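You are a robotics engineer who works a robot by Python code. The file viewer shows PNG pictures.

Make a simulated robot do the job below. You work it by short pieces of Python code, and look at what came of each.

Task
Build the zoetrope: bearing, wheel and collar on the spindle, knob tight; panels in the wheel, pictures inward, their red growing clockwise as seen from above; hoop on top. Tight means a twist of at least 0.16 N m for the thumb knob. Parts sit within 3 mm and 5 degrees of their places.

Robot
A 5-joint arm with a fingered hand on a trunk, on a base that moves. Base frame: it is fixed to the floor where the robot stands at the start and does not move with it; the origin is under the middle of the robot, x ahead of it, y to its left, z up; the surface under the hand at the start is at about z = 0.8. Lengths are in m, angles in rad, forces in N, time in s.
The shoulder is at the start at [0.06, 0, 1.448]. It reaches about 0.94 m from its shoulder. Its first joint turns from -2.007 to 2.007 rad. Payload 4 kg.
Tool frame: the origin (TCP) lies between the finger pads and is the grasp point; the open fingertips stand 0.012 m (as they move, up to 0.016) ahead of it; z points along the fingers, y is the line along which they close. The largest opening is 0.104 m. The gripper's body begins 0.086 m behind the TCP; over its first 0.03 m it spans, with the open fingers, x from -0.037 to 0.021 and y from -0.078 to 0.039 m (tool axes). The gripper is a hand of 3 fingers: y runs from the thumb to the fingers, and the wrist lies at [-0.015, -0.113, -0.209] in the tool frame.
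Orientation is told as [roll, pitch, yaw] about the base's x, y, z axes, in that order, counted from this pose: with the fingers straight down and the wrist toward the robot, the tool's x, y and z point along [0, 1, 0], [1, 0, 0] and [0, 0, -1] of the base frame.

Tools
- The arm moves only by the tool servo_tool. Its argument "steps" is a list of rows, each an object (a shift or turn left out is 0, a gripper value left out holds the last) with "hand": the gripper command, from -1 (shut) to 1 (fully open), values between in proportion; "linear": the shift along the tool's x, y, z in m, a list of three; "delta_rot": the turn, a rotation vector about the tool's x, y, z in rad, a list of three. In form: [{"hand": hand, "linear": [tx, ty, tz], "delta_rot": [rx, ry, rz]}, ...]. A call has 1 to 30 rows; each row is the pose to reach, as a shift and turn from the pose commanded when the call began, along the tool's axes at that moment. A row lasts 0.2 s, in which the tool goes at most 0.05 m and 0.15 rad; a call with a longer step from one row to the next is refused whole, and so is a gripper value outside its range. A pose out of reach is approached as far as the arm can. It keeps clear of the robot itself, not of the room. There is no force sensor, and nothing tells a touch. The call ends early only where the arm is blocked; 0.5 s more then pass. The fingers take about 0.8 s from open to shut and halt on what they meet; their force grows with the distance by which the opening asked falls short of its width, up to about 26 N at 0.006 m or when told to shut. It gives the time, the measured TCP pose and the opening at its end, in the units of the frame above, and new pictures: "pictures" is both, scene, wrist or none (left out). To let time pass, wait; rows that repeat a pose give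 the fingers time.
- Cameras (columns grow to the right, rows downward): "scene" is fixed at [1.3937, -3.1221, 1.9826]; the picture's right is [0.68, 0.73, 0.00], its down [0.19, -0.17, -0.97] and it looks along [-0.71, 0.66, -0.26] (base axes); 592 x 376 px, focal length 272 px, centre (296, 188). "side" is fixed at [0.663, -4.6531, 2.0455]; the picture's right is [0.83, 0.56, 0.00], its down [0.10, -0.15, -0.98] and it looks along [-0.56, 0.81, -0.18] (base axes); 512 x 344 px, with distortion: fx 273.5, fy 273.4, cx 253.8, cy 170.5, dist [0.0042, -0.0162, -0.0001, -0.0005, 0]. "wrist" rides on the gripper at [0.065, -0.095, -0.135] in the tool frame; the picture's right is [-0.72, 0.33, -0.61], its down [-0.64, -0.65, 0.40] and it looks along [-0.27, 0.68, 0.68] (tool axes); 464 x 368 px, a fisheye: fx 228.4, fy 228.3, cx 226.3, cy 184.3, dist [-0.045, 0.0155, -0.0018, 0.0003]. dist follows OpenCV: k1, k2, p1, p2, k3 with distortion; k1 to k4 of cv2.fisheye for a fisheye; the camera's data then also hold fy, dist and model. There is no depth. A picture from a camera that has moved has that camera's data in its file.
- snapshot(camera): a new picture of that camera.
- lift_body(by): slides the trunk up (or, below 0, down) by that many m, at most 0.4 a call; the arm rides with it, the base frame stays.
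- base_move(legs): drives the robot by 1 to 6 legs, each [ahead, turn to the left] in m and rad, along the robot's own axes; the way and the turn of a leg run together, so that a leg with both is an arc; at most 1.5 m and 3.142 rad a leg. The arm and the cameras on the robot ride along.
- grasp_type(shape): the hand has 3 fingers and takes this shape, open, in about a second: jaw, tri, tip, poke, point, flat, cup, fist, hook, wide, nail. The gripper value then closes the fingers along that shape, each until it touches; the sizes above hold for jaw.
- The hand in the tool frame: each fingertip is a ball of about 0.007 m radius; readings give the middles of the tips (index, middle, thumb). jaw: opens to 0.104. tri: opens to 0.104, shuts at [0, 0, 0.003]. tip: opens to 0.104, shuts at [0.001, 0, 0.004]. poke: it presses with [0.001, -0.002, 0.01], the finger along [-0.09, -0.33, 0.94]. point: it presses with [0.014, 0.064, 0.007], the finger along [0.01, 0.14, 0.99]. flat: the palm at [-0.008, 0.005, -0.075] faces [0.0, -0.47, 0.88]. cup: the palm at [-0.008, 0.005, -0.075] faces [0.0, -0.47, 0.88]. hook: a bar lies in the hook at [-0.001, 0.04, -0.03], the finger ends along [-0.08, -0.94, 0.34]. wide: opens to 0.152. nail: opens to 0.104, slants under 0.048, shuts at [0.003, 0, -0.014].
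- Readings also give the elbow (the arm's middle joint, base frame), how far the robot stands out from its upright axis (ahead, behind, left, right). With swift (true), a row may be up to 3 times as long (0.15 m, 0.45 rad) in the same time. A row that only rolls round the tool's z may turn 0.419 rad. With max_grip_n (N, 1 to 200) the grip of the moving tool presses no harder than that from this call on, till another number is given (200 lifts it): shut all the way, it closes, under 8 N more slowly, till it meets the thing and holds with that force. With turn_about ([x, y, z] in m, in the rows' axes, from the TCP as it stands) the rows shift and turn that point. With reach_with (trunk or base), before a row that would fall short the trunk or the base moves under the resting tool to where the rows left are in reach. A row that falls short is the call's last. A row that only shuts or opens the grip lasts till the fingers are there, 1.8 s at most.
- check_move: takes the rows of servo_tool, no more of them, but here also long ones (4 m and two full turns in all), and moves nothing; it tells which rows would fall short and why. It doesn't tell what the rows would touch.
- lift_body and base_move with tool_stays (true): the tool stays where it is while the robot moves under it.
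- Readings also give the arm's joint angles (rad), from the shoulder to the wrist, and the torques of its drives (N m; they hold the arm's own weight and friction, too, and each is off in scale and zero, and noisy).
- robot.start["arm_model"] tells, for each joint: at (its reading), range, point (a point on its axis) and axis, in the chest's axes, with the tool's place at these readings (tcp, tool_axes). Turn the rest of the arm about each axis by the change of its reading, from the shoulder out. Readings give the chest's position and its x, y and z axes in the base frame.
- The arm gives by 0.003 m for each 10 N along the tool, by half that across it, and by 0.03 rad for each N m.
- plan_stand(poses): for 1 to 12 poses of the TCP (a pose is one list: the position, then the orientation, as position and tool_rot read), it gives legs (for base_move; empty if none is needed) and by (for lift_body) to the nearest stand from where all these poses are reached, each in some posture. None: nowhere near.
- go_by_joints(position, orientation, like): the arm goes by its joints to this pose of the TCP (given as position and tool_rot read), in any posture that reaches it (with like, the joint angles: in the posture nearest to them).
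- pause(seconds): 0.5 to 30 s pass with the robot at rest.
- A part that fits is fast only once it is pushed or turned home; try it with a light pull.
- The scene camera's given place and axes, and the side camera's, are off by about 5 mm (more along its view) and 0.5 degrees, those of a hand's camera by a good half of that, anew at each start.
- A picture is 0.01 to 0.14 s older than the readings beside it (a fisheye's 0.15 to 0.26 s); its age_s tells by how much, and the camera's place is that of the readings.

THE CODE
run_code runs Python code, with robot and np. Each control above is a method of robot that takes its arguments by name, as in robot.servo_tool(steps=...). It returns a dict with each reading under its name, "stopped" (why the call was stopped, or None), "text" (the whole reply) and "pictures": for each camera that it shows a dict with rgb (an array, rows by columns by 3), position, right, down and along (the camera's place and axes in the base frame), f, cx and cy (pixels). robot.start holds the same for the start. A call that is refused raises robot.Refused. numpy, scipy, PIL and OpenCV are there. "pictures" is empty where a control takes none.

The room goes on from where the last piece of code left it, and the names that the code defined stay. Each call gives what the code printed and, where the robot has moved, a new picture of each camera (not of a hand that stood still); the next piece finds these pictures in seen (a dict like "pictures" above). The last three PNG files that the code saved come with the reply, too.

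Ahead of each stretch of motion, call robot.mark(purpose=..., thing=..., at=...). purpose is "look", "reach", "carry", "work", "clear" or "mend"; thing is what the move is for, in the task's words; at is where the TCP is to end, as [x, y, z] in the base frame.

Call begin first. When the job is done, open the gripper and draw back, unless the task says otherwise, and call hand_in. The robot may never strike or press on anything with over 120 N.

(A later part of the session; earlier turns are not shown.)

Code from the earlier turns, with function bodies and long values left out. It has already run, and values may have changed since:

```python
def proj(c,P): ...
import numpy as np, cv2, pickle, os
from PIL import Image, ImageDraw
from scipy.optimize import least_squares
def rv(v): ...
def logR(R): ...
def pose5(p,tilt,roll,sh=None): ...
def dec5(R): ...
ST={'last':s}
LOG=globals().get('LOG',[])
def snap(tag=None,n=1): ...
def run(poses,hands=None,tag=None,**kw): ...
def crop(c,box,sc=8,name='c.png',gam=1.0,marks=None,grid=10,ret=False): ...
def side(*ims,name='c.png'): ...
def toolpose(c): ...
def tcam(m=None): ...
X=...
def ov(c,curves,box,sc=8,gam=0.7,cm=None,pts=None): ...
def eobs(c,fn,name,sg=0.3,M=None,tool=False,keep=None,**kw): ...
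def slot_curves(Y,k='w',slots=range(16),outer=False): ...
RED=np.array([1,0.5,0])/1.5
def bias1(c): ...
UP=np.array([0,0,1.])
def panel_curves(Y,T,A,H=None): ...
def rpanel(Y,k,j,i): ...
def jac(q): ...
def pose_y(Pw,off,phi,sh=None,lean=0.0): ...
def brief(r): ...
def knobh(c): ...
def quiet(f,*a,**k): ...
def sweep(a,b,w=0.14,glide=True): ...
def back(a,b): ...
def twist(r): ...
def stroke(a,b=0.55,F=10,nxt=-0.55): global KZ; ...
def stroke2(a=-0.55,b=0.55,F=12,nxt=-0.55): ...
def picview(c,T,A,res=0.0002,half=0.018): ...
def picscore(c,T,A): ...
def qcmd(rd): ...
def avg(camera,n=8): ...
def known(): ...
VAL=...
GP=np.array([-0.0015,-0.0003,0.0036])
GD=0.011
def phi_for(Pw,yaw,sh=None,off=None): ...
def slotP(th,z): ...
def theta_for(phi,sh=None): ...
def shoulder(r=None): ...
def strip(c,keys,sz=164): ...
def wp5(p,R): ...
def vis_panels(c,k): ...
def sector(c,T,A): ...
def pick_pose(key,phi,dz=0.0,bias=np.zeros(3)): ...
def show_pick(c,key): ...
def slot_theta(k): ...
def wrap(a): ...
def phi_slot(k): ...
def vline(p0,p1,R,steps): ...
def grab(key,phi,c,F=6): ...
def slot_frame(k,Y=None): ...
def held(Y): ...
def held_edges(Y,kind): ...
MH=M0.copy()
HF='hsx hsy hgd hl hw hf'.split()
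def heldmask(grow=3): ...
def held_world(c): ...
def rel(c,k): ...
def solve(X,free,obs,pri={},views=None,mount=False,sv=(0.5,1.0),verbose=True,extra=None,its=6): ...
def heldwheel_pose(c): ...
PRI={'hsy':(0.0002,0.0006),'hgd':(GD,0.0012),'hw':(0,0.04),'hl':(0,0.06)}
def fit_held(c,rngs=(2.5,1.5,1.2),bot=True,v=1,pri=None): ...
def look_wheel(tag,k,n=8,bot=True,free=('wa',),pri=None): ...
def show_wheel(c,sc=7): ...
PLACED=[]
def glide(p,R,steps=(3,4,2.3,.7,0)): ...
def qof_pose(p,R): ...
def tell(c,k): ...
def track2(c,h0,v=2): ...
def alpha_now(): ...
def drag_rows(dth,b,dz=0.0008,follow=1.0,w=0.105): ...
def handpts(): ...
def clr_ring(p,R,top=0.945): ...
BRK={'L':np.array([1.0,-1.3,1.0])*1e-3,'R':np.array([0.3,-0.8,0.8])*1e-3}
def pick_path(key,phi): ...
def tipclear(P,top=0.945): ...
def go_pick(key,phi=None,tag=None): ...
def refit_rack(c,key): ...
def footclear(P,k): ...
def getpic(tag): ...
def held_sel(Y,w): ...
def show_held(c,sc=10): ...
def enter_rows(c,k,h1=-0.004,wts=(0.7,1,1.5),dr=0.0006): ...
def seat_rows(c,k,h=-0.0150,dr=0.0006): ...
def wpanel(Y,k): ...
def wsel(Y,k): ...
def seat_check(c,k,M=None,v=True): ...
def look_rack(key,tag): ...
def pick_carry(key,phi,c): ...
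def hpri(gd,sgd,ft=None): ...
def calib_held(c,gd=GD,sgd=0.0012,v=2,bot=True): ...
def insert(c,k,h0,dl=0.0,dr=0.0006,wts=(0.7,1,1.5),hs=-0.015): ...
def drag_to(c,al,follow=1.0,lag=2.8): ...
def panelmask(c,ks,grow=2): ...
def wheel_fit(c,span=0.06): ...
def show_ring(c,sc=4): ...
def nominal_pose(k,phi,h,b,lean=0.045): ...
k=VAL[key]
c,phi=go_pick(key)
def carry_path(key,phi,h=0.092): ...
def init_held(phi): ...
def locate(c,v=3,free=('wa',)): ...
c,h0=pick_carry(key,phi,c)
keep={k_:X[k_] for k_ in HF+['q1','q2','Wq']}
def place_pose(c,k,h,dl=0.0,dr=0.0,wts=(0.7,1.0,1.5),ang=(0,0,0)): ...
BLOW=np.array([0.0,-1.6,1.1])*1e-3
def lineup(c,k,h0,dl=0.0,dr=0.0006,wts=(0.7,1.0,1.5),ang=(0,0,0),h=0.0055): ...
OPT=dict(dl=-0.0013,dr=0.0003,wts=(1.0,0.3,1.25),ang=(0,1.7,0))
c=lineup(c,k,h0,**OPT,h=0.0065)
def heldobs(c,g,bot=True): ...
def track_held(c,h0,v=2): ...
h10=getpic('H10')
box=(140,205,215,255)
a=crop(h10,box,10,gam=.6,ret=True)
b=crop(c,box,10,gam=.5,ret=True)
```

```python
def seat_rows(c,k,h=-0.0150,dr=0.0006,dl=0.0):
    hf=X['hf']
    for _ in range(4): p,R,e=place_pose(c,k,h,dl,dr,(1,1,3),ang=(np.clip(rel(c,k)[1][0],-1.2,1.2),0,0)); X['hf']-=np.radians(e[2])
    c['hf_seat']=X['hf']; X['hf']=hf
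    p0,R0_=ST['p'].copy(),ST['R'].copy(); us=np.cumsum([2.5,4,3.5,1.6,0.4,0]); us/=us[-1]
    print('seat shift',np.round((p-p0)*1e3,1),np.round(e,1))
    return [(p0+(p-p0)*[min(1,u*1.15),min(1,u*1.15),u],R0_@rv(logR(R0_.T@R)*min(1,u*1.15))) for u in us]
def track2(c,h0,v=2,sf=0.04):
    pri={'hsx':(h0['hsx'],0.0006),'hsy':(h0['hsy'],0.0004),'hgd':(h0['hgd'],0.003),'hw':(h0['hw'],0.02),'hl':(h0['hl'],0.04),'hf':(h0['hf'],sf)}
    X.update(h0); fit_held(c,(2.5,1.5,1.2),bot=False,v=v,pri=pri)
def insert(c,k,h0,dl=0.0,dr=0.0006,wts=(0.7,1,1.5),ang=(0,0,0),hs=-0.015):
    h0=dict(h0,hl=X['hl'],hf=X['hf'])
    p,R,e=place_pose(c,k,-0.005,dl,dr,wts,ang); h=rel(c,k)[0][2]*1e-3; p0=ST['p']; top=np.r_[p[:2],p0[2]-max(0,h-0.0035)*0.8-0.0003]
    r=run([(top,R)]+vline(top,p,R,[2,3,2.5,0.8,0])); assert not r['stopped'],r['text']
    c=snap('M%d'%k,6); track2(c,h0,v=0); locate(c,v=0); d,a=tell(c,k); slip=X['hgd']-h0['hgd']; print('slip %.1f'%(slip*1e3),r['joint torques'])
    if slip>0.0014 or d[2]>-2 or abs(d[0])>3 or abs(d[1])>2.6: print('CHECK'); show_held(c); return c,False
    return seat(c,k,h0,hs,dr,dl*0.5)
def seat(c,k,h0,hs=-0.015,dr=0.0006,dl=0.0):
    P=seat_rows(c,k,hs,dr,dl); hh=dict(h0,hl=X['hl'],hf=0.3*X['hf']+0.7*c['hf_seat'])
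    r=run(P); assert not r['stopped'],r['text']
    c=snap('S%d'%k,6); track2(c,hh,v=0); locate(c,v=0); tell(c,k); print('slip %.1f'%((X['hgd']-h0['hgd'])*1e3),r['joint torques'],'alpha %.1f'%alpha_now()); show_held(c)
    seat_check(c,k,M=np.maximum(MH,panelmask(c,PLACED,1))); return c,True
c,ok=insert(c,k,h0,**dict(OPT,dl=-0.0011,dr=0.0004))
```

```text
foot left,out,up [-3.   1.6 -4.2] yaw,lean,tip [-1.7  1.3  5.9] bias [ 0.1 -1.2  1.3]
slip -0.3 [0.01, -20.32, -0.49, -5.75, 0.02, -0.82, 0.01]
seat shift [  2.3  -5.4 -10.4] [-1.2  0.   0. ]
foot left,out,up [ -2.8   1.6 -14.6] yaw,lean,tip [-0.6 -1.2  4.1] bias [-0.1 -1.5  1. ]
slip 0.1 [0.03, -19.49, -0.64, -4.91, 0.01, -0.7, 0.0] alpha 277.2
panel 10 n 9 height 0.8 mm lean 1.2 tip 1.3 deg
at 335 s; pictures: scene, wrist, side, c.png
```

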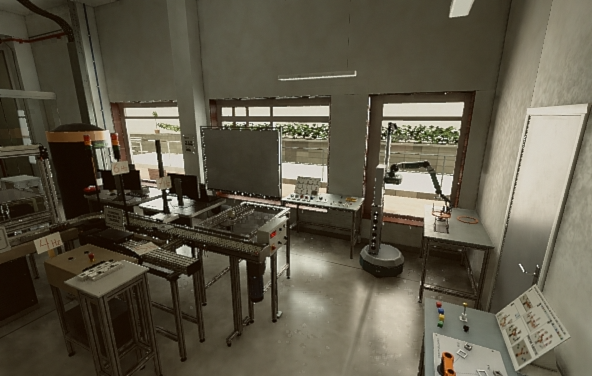

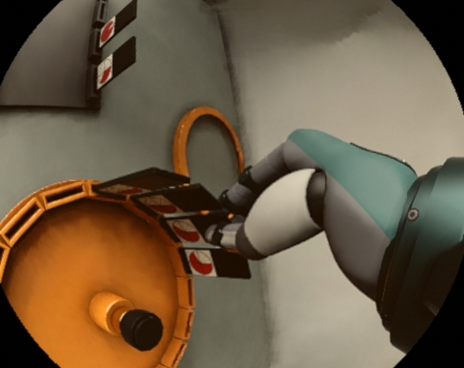

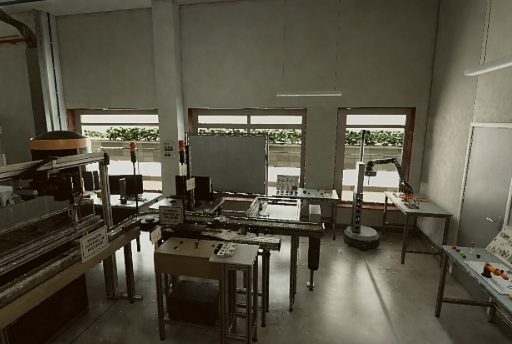

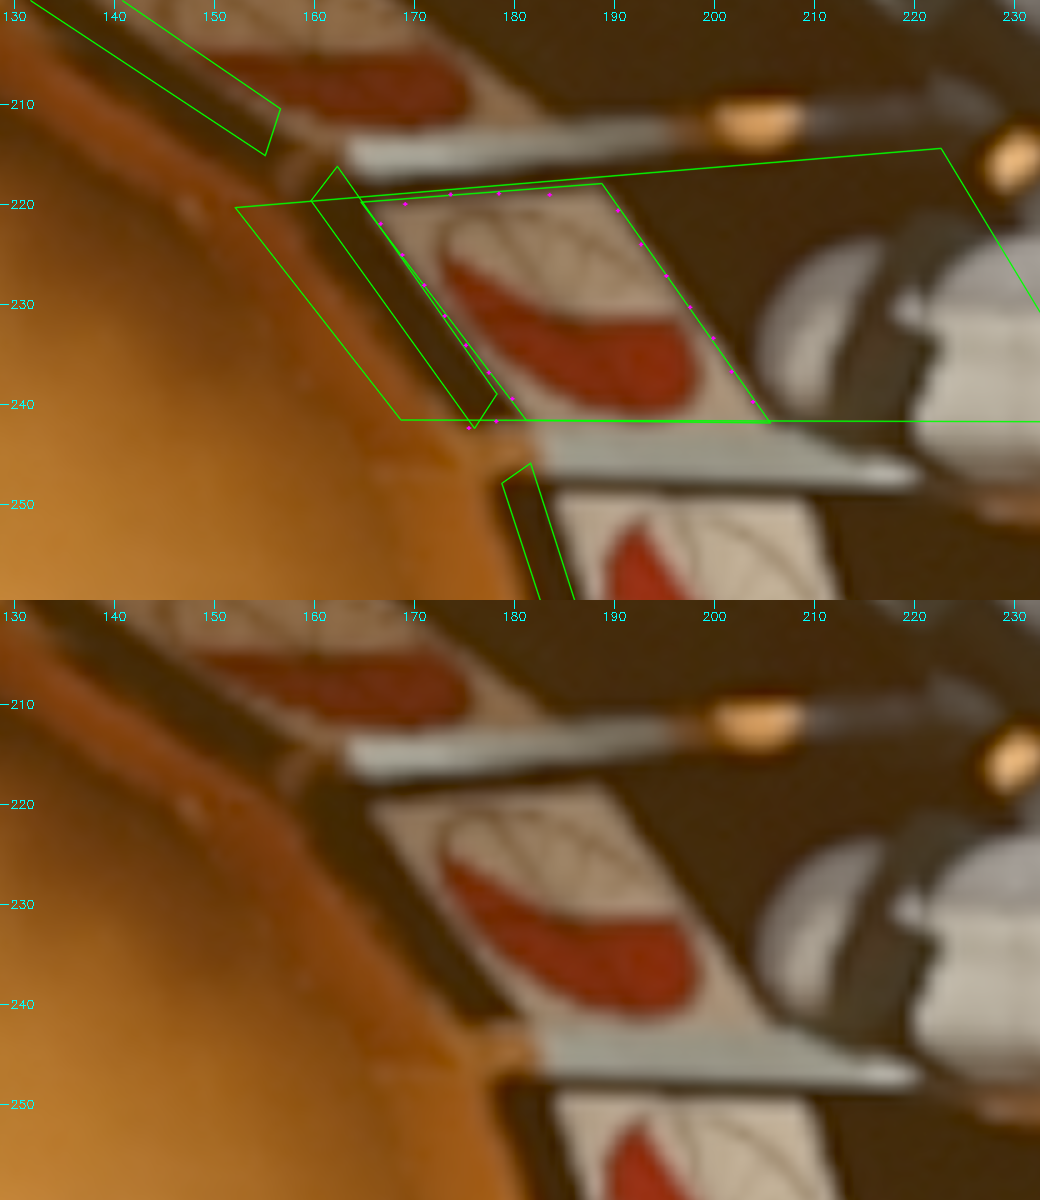

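```python
PLACED.append(10)
DPHI={'L':-0.015,'R':-0.07}
def pick_phi(key): return phi_slot(VAL[key])+DPHI[key[0]]
def rack_hw(key,phi):
    T,A=rpanel(X,*key); return pose_y(T-UP*GD,GP,phi)[2]-0.401
key=('L',0,2); k=VAL[key]; phi=pick_phi(key); print(phi,'hw in rack',rack_hw(key,phi))
BRK['L']=np.array([0.4,-1.5,1.2])*1e-3; BRK['R']=np.array([0.3,-2.7,0.8])*1e-3
c,phi=go_pick(key,phi)
```

```text
0.4331016075394843 hw in rack 0.026322560981205
cost 8.3 
Lpic:0.22n19; Lsil:0.26n17; Lpl:0.46n19
K13 [ 0.5 -1.4  1.2 -0.1  0.5 -0.7]
cost 0.1 L02l=-4.4(11.6) L02s=0.0(0.7)
Lpic:0.06n3
view [ 0.5 -1.4  1.2 -0.1  0.5 -0.7] bias [-0.1 -1.7  0.7] sector (8.0, '0015788899973000') expected 13
at 339 s; pictures: scene, wrist, side, c.png
```

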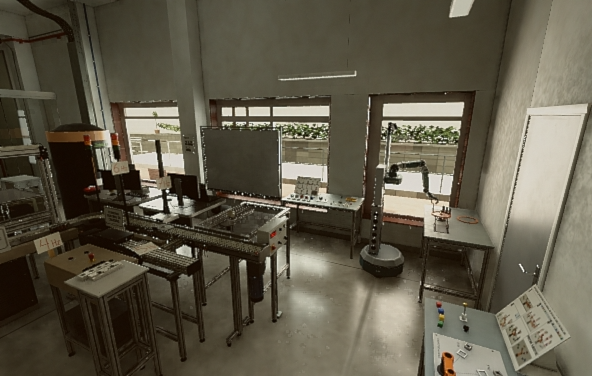

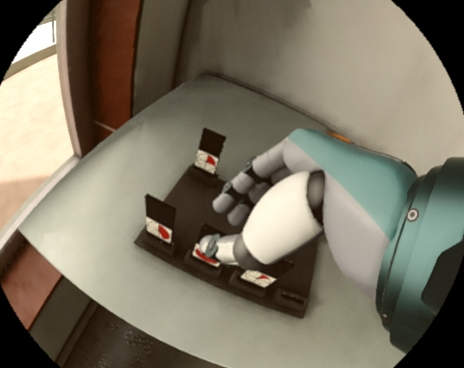

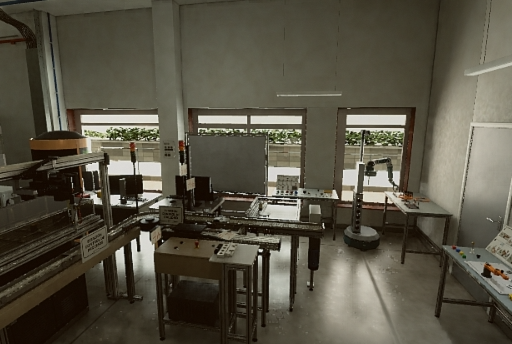

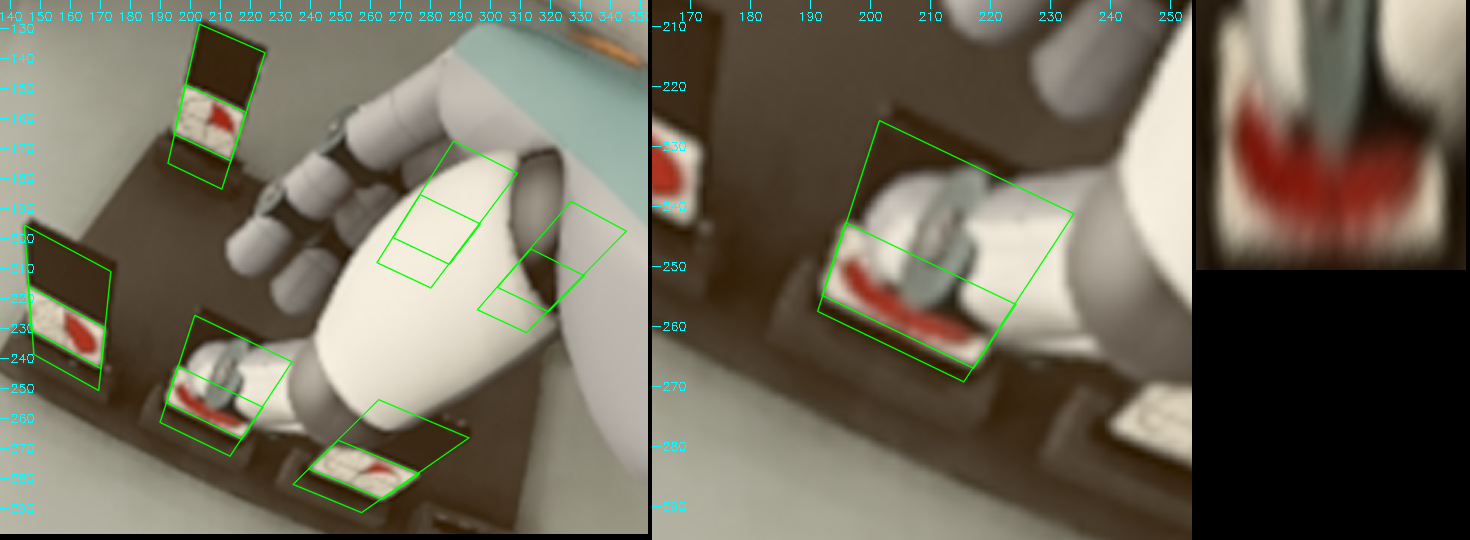

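```python
BWH={'L':np.array([0.0,-2.0,0.8])*1e-3,'R':np.array([0.2,-2.0,0.8])*1e-3}
c,h0=pick_carry(key,phi,c)
```

```text
grip [[0.0053, 0.0051, 0.0036], [-0.0111, 0.0051, 0.0054], [0.0008, -0.0092, 0.0028]]
pinch in panel axes [  0.2   0.7 -11.5] view [ 0.5 -0.2 -0.1  0.6  0.3 -0.4]
19 (np.float64(20.0), 11)
held [[0.0053, 0.0051, 0.0036], [-0.0104, 0.0041, 0.0051], [0.0008, -0.0092, 0.0028]]
cost 8.8 hsx=-0.1(0.2) hsy=-1.7(0.6) hgd=10.8(0.6) hl=76.2(13.4) hw=67.6(14.2) hf=434.0(3.5) q1=34.9(0.6) q2=65.3(0.6) Wq=29.8(0.4)
pic:0.38n17; side:0.07n11
cost 7.0 hsx=-0.1(0.2) hsy=-2.0(0.5) hgd=10.8(0.6) hl=60.3(7.4) hw=70.1(9.5) hf=434.7(3.6) q1=34.8(0.6) q2=66.0(0.4) Wq=29.9(0.4)
pic:0.16n16; side:0.09n11; bot:0.08n9
cost 5.7 wa=2484.3(2.9)
H13 [-0.3 -0.2 -0.6 -0.8  1.2  1.5]
foot left,out,up [-0.9 -4.4 92.2] yaw,lean,tip [0.  1.9 0.2] bias [-0.1 -2.2  1.1]
alpha 277.3370842680599
(12.3, '7999999999996000')
at 346 s; pictures: scene, wrist, side, c.png
```

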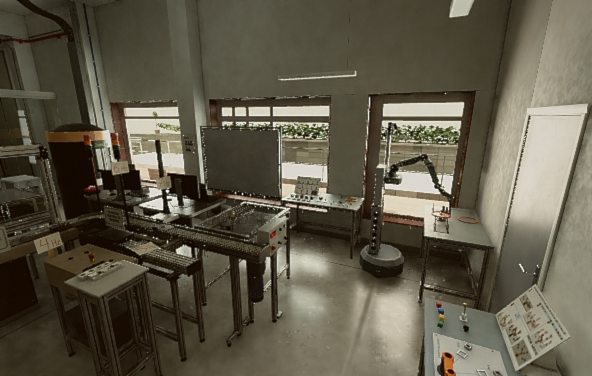

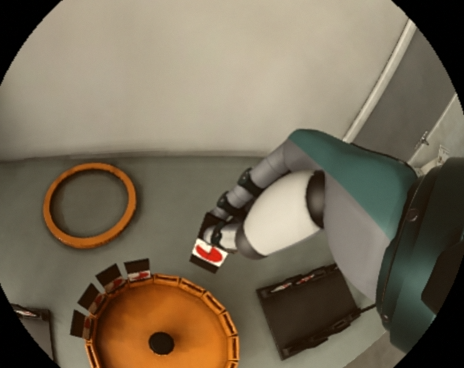

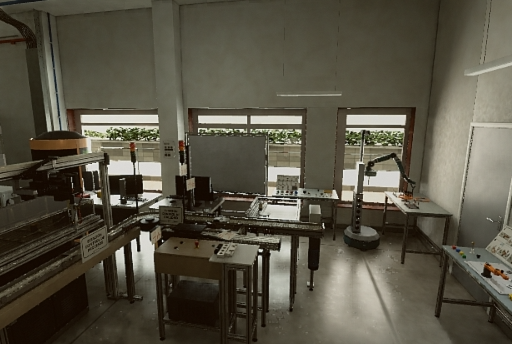

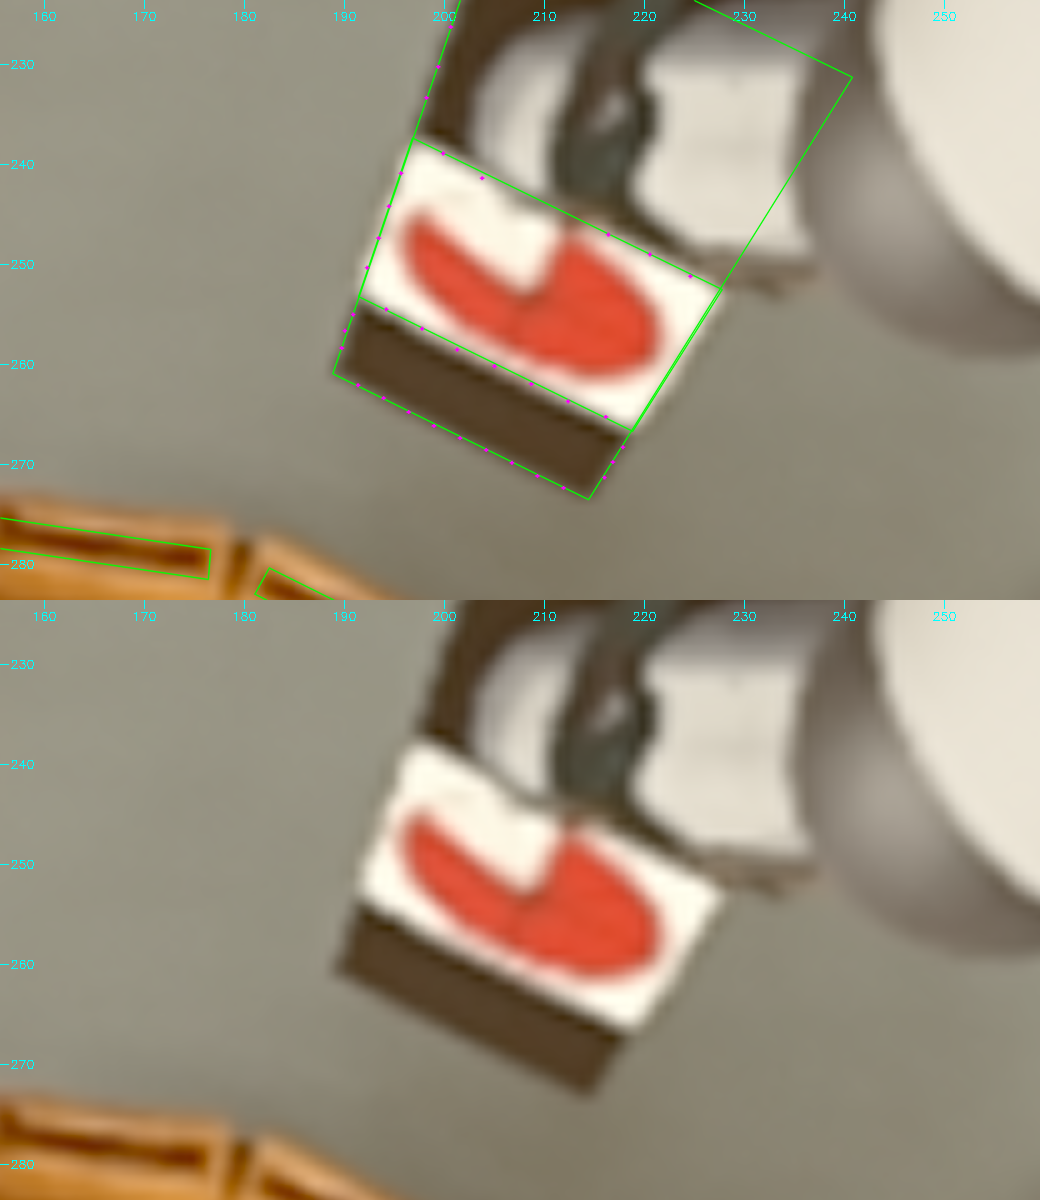

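```python
OPTS={'L':dict(dl=-0.0003,dr=0.0007,wts=(0.7,1.0,1.5),ang=(0,0,0)),'R':dict(dl=-0.0019,dr=0.0012,wts=(0.8,0.8,1.5),ang=(0,0,1.8))}
DPHI={'L':-0.02,'R':-0.08}
def put(c,key,h0,**kw):
    k=VAL[key]; O=dict(OPTS[key[0]],**kw); c=lineup(c,k,h0,**O,h=0.006); d,a=rel(c,k)
    if abs(d[0]-O['dl']*1e3)>3 or abs(d[1]-O['dr']*1e3)>3 or not 3<d[2]<9: print('CHECK lineup'); return c,False
    Image.open('c.png').save('b.png')
    return insert(c,k,h0,**O)
c,ok=put(c,key,h0)
```

```text
shift [  2.1  -1.4 -86.1] [ 0.1  0.1 -0.5]
cost 3.0 hsx=-0.2(0.1) hsy=-2.0(0.2) hgd=10.7(0.3) hl=62.0(5.9) hw=73.3(7.8) hf=434.4(3.3)
pic:0.15n16; side:0.20n11
cost 3.9 wa=2486.3(2.2)
J13 [ 0.4  0.1  0.1 -0.3  0.2 -0.2]
foot left,out,up [-1.1 -0.   5.9] yaw,lean,tip [-0.2  0.4 -0.6] bias [-0.5 -2.3  1. ]
foot left,out,up [-0.1  1.1 -4.8] yaw,lean,tip [ 0.6 -0.2 -0.5] bias [-0.5 -2.3  1.1]
slip 0.0 [0.05, -19.97, -0.46, -4.88, 0.04, -0.96, -0.04]
seat shift [ -0.    0.6 -10.2] [ 0.6  0.  -0. ]
foot left,out,up [ -0.5   1.8 -15.3] yaw,lean,tip [ 0.3 -0.6  0.9] bias [ 0.  -1.9  1.1]
slip -0.3 [0.14, -19.39, -0.57, -4.63, -0.01, -0.86, 0.01] alpha 277.3
panel 13 n 11 height 1.2 mm lean 1.2 tip 0.4 deg
at 351 s; pictures: scene, wrist, side, b.png, c.png
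```

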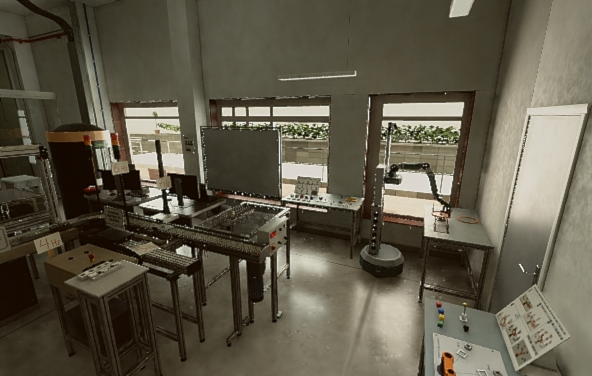

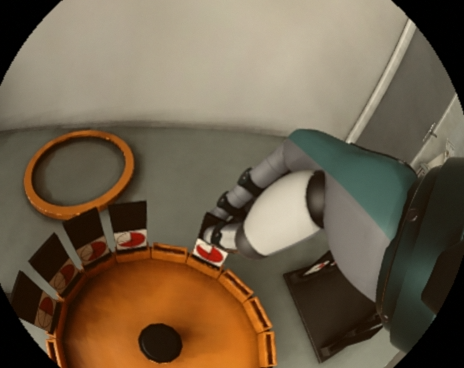

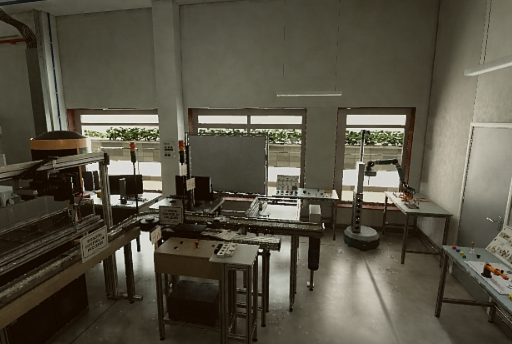

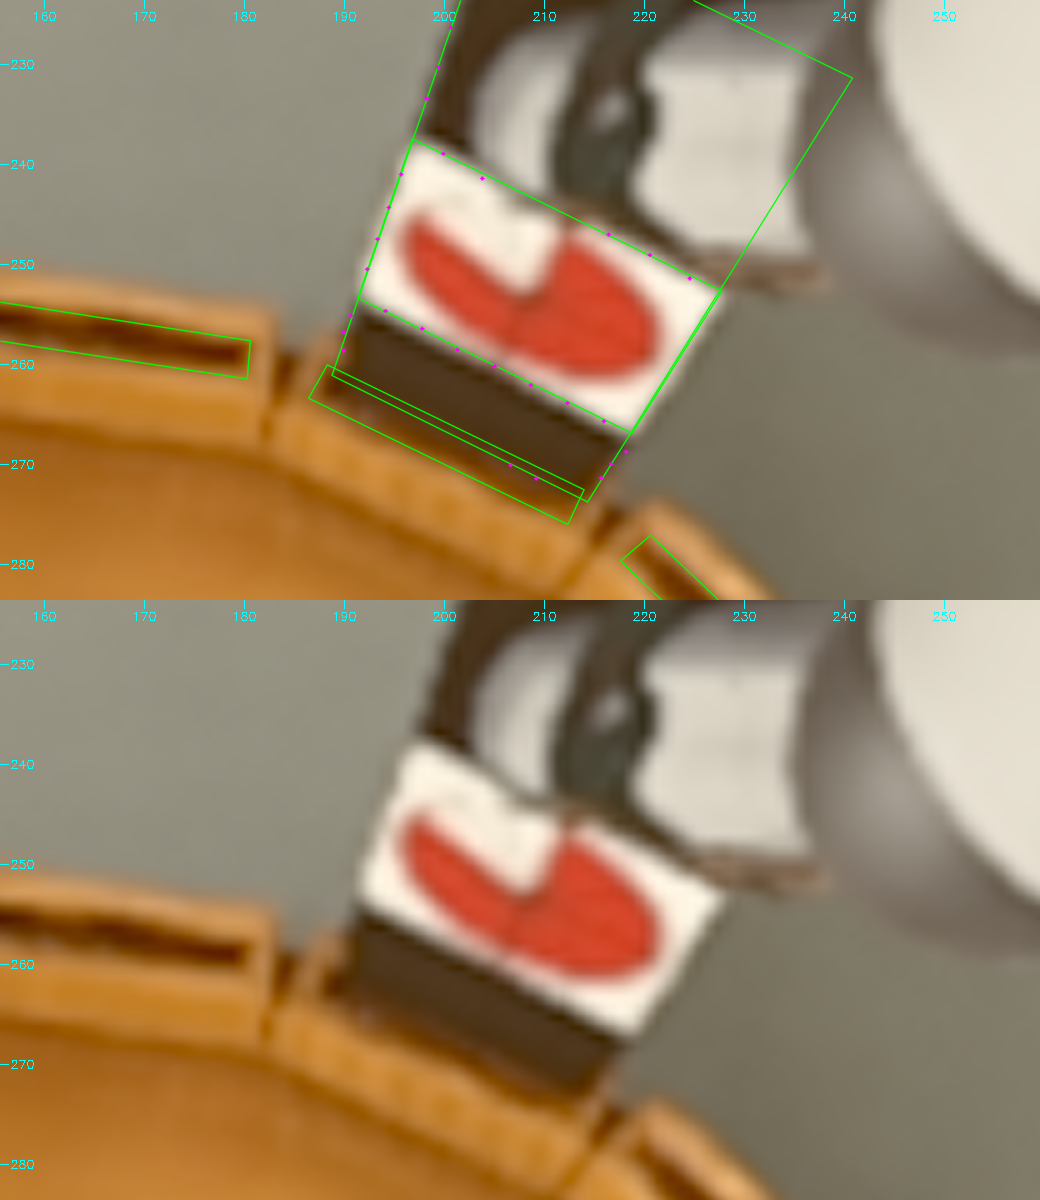

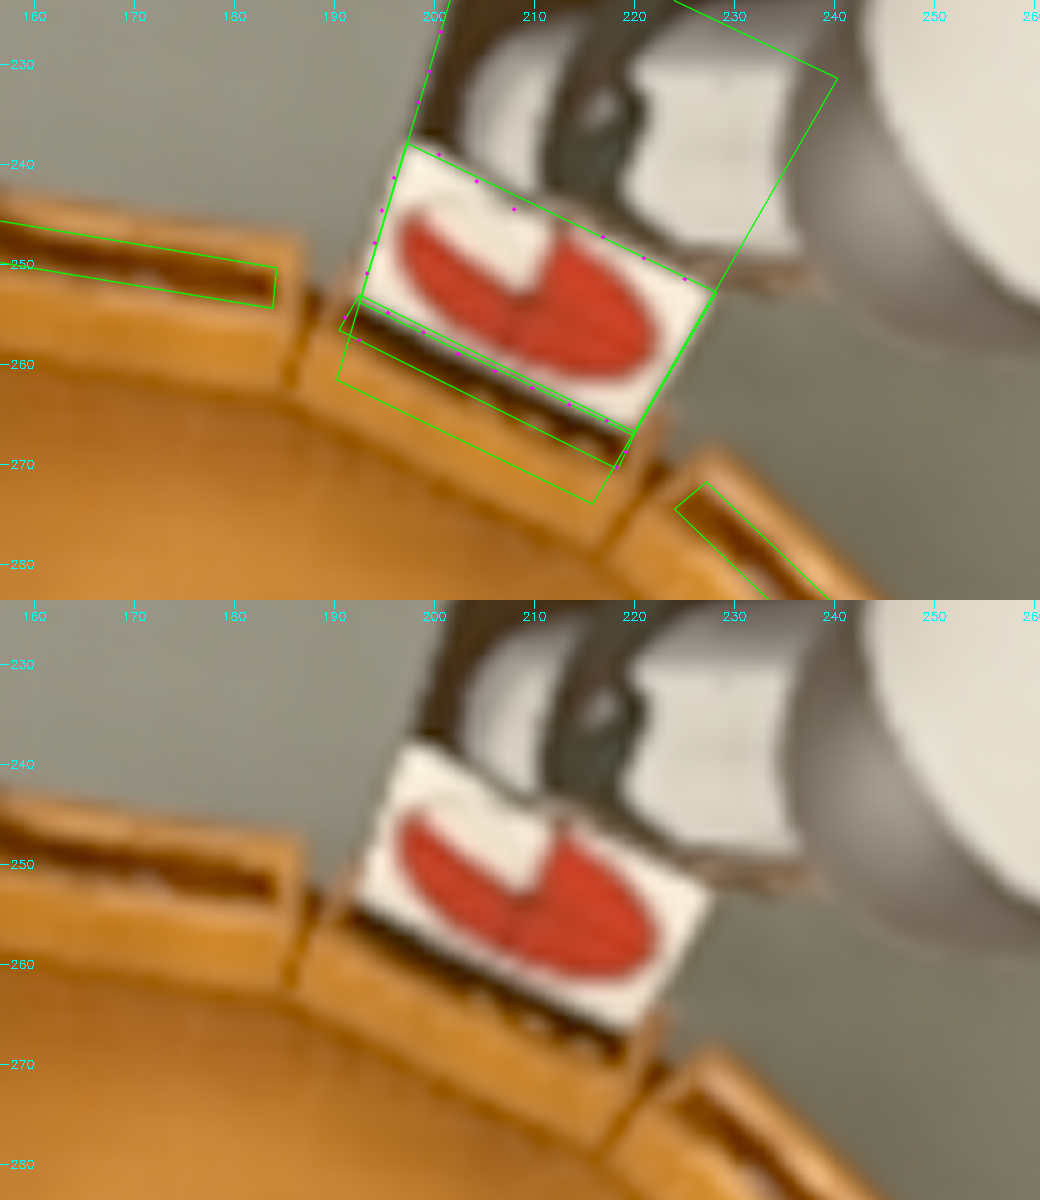

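```python
PLACED.append(13)
c=drag_to(c,318.0); Image.open('c.png').save('b.png')
key=('R',0,3); k=VAL[key]; phi=pick_phi(key); hw=rack_hw(key,phi); print(phi,'hw in rack',hw); assert -0.02<hw<0.07
c,phi=go_pick(key,phi)
```

```text
rows 13 [ 0.41  0.05 -0.21] clear 19
alpha 318.8 (8, np.float64(-0.014104330197089787)) [ 1.6  0.6 -1.5  2.9 -2.5 -3.2]
-0.38162615348482015 hw in rack 0.06298390513411167
cost 2.9 
Rpic:0.18n23; Rsil:0.20n15; Rpl:0.13n19
K12 [ 0.  -0.7  0.1  0.3  0.  -0.7]
cost 0.9 R03l=-4.3(4.7) R03s=-0.0(0.7)
Rpic:0.19n6
view [ 0.  -0.7  0.1  0.3  0.  -0.7] bias [ 0.8 -2.   1. ] sector (11.4, '7999999999960000') expected 12
at 358 s; pictures: scene, wrist, side, b.png, c.png
```

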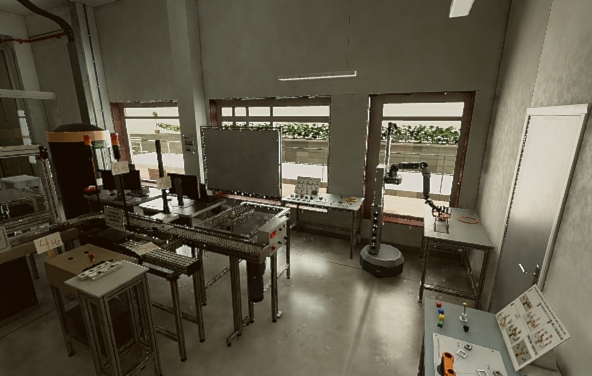

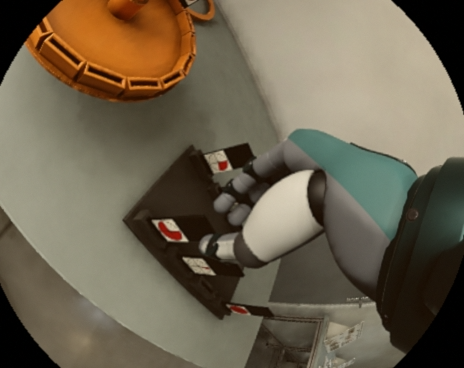

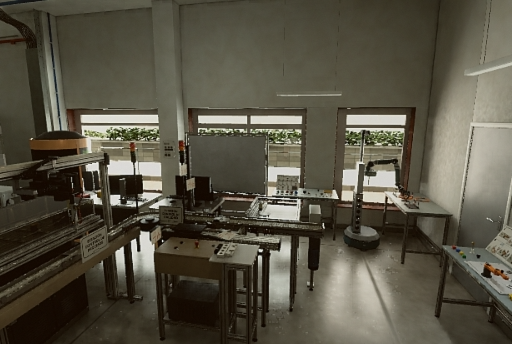

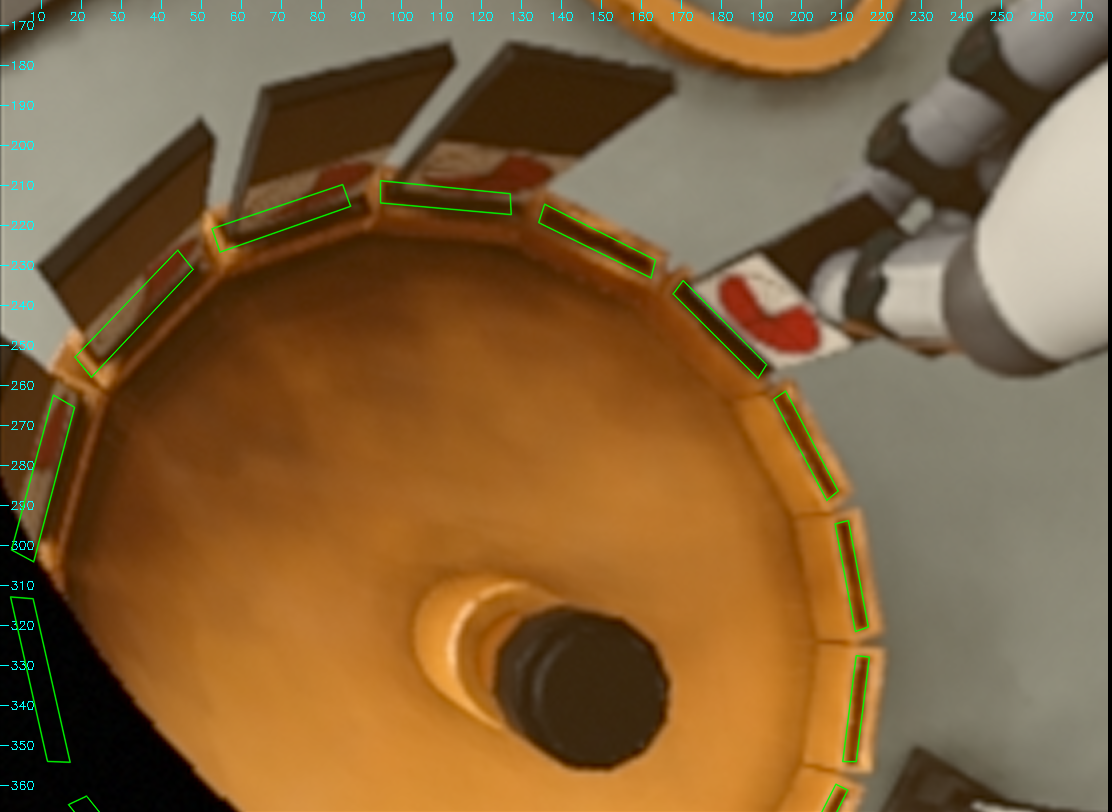

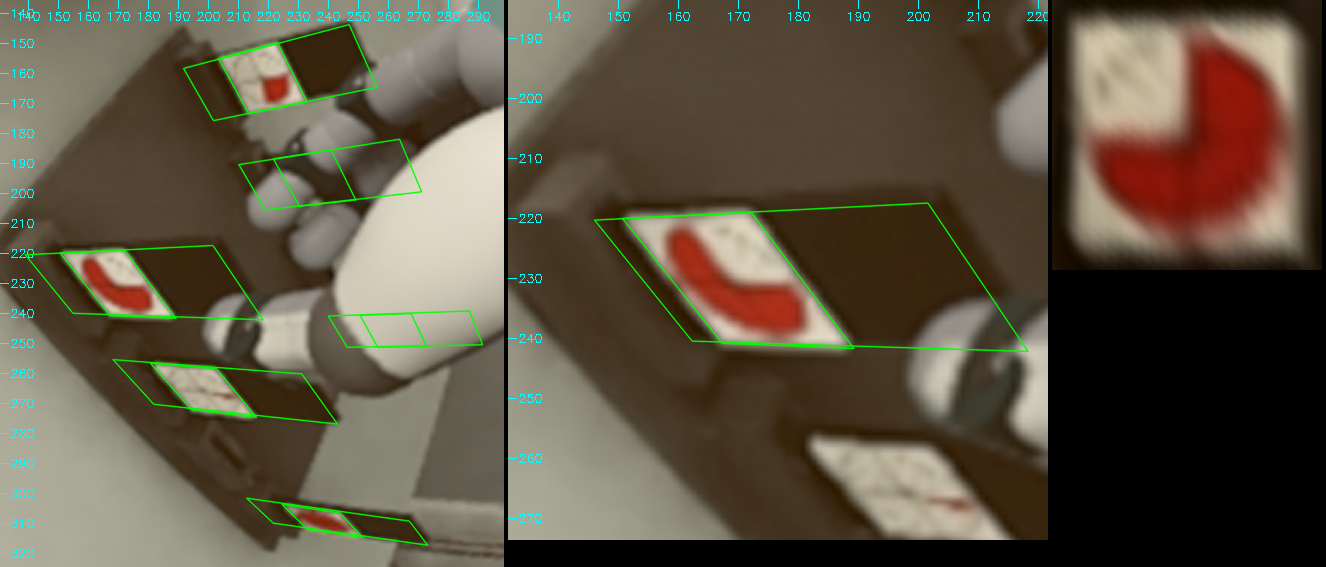

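```python
def init_held(phi): X.update(hsx=-0.0003,hsy=-0.0008,hgd=GD,hl=0.055,hw=0.06,hf=phi+(0.035 if phi<0 else 0))
def hpri(gd,sgd,ft=None):
    return PRI|{'q1':(0.0345,0.0006),'q2':(0.0655,0.0007),'Wq':(0.0297,0.001),'hgd':(gd,sgd),'hsx':(0,0.0015),'hsy':(-0.0008,0.0008),'hw':(0.05,0.05),'hl':(0.05,0.06)}
c,h0=pick_carry(key,phi,c)
```

```text
grip [[0.0066, 0.0072, 0.0034], [-0.0116, 0.006, 0.0052], [-0.0002, -0.008, 0.003]]
pinch in panel axes [  0.1  -1.6 -11. ] view [ 0.6 -0.6 -0.1 -0.2  0.1 -0.2]
17 (np.float64(19.1), 13)
held [[0.0066, 0.0072, 0.0034], [-0.0112, 0.0063, 0.0041], [0.0014, -0.0085, 0.0027]]
cost 8.3 hsx=0.2(0.5) hsy=-0.6(0.6) hgd=11.3(0.6) hl=32.8(12.5) hw=120.4(16.6) hf=-384.9(14.3) q1=34.4(0.5) q2=65.3(0.7) Wq=28.7(0.5)
pic:0.19n18; side:0.44n11
cost 6.0 hsx=0.3(0.5) hsy=-0.6(0.6) hgd=11.3(0.6) hl=29.9(6.5) hw=114.4(9.2) hf=-380.7(7.3) q1=34.5(0.5) q2=65.3(0.3) Wq=28.9(0.5)
pic:0.18n18; side:0.24n10; bot:0.07n9
cost 5.6 wa=3197.8(3.3)
H12 [ 0.4 -0.3  0.5  0.5 -1.1 -0.5]
foot left,out,up [ 0.9  3.9 92.8] yaw,lean,tip [-2.4 -3.6 -0.1] bias [ 0.6 -3.1  1.2]
alpha 318.21831833371175
(11.3, '5999999999971000')
at 364 s; pictures: scene, wrist, side, c.png
```

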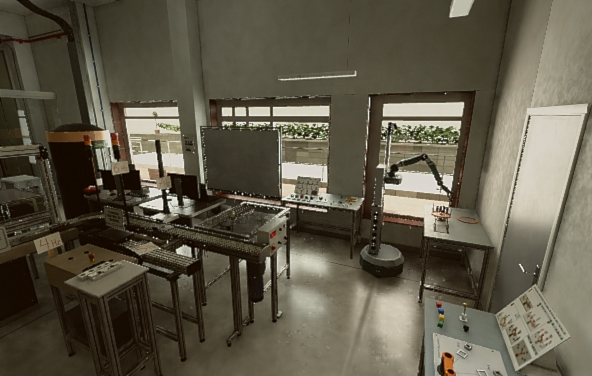

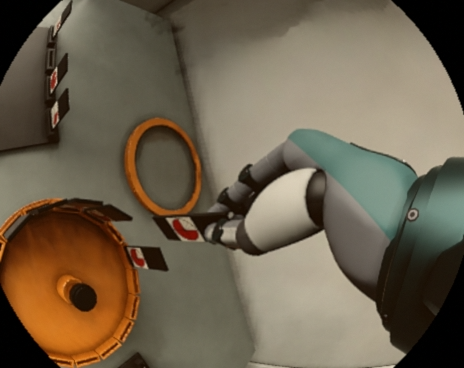

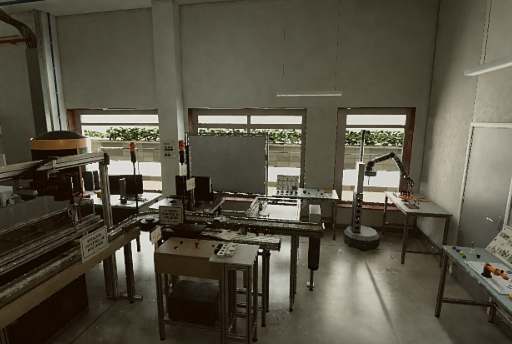

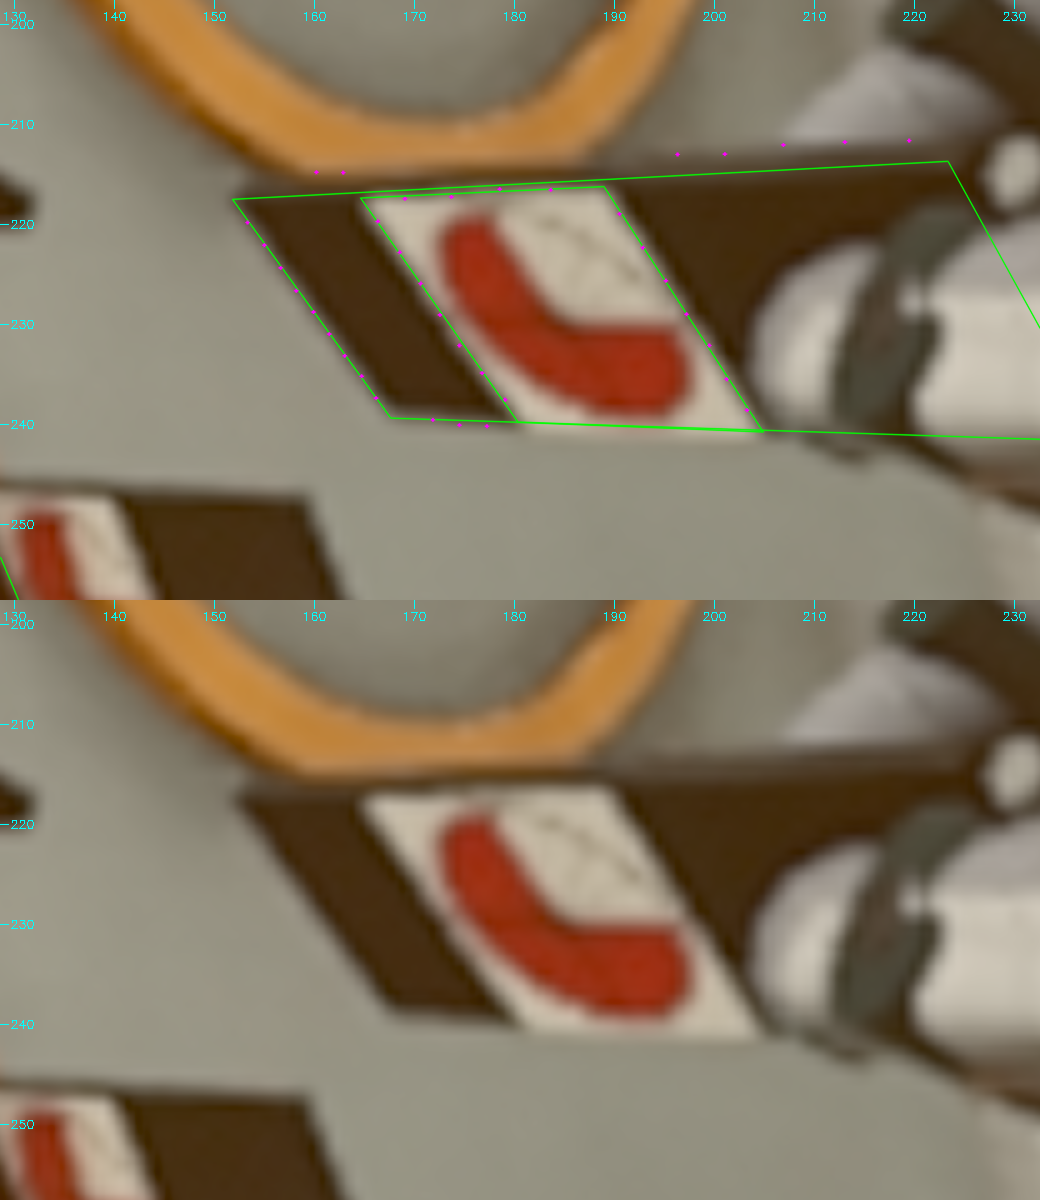

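```python
def small(): 
    a=np.array(Image.open('b.png')); b=np.array(Image.open('c.png')); side(a[:a.shape[0]//2],b[:b.shape[0]//2]); im=Image.open('c.png'); im.resize((im.width*2//3,im.height*2//3),Image.LANCZOS).save('c.png')
def put(c,key,h0,**kw):
    k=VAL[key]; O=dict(OPTS[key[0]],**kw); c=lineup(c,k,h0,**O,h=0.006); d,a=rel(c,k)
    if abs(d[0]-O['dl']*1e3)>3 or abs(d[1]-O['dr']*1e3)>3 or not 3<d[2]<9: print('CHECK lineup'); return c,False
    a=np.array(Image.open('c.png')); c,ok=insert(c,k,h0,**O,hs=-0.016); b=np.array(Image.open('c.png'))
    if ok: side(a[:a.shape[0]//2],b[:b.shape[0]//2]); im=Image.open('c.png'); im.resize((im.width*2//3,im.height*2//3),Image.LANCZOS).save('c.png')
    return c,ok
c,ok=put(c,key,h0)
```

```text
shift [  2.4  -0.5 -86.6] [ 0.2 -0.1  1. ]
cost 5.2 hsx=0.3(0.2) hsy=-0.6(0.2) hgd=11.2(0.2) hl=31.6(4.9) hw=123.0(7.1) hf=-376.3(5.6)
pic:0.20n18; side:0.25n8
cost 6.6 wa=3203.2(3.7)
J12 [-0.3 -0.1 -0.7  0.4  0.1  0.1]
foot left,out,up [-1.8  1.5  5.7] yaw,lean,tip [-0.3 -0.1  1.3] bias [-0.4 -1.1  0.9]
foot left,out,up [-1.7  1.8 -5.5] yaw,lean,tip [ 0.3 -0.1  0.4] bias [ 0.1 -0.9  0.3]
slip 0.0 [-0.33, -20.26, -0.83, -6.09, 0.02, -0.8, 0.05]
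seat shift [ -0.5  -0.2 -10.5] [0.3 0.  0. ]
foot left,out,up [ -3.7   2.4 -15.6] yaw,lean,tip [-1.3 -0.1  0.8] bias [ 1.  -0.3  0.4]
slip 0.3 [0.18, -20.58, -0.73, -5.32, -0.01, -0.78, 0.0] alpha 319.9
panel 12 n 8 height 2.6 mm lean 1.4 tip -0.5 deg
at 369 s; pictures: scene, wrist, side, c.png
```

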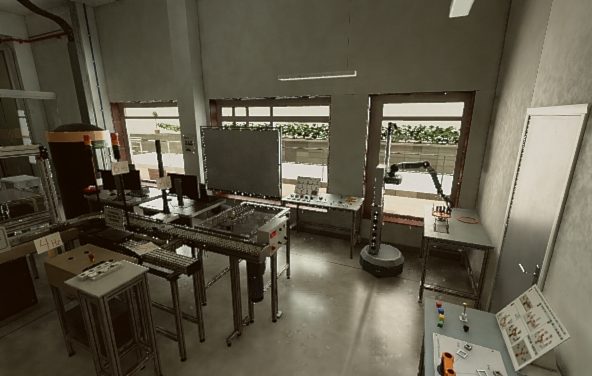

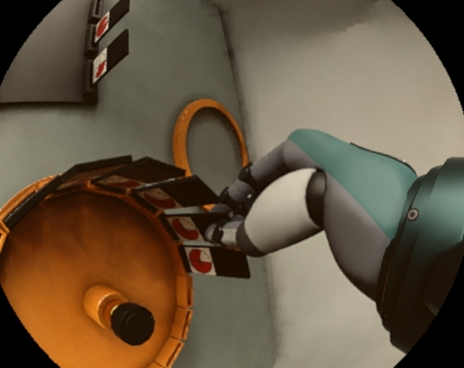

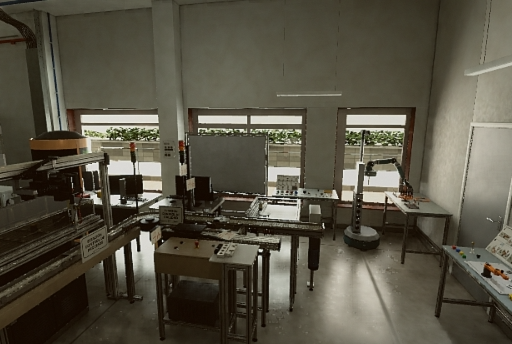

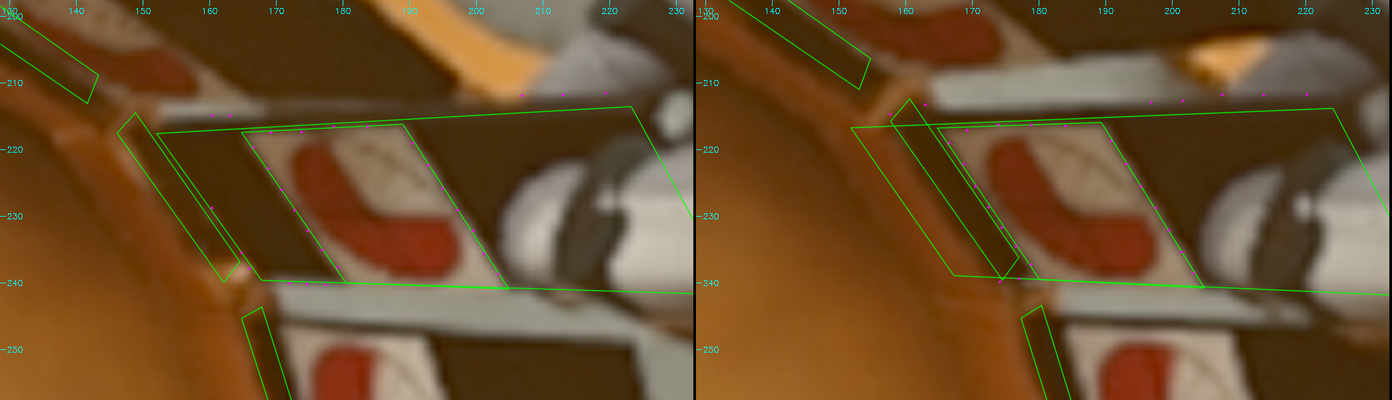

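```python
obs=[seat_check(c,q,M=MH) for q in (11,12,13)]
side(ov(c,sum([panel_curves(X,*wpanel(X,q)) for q in (11,12,13)],[])+slot_curves(X),(125,165,260,290),8,gam=.6,pts=[o[0][3] for o in obs if o]))
s10=getpic('S10'); side(crop(s10,(145,195,215,280),9,gam=.55,ret=True),crop(c,(145,195,215,280),9,gam=.55,ret=True),name='d.png')
for l in LOG[-4:]: print(l['position'],l['joint torques'],l['fingertips'])
```

```text
panel 11 n 7 height 3.8 mm lean -0.7 tip 0.1 deg
panel 12 n 8 height 2.6 mm lean 1.4 tip -0.5 deg
panel 13 n 11 height 2.3 mm lean 0.4 tip 0.7 deg
[0.3673, 0.2664, 1.0404] [0.09, -19.24, -0.3, -5.82, 0.0, -0.96, 0.05] [[0.0066, 0.0072, 0.0034], [-0.0112, 0.0063, 0.0041], [0.0014, -0.0085, 0.0027]]
[0.3701, 0.2678, 0.9552] [-0.13, -21.02, -0.91, -5.09, 0.02, -0.9, 0.0] [[0.0066, 0.0072, 0.0034], [-0.0112, 0.0063, 0.0041], [0.0014, -0.0085, 0.0027]]
[0.3694, 0.2683, 0.9447] [-0.33, -20.26, -0.83, -6.09, 0.02, -0.8, 0.05] [[0.0057, 0.0071, 0.0035], [-0.0112, 0.0063, 0.0041], [-0.0001, -0.0079, 0.0032]]
[0.3705, 0.2677, 0.9341] [0.18, -20.58, -0.73, -5.32, -0.01, -0.78, 0.0] [[0.0057, 0.0071, 0.0035], [-0.0112, 0.0063, 0.0041], [-0.0001, -0.0079, 0.0032]]
at 369 s; pictures: c.png, d.png
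```

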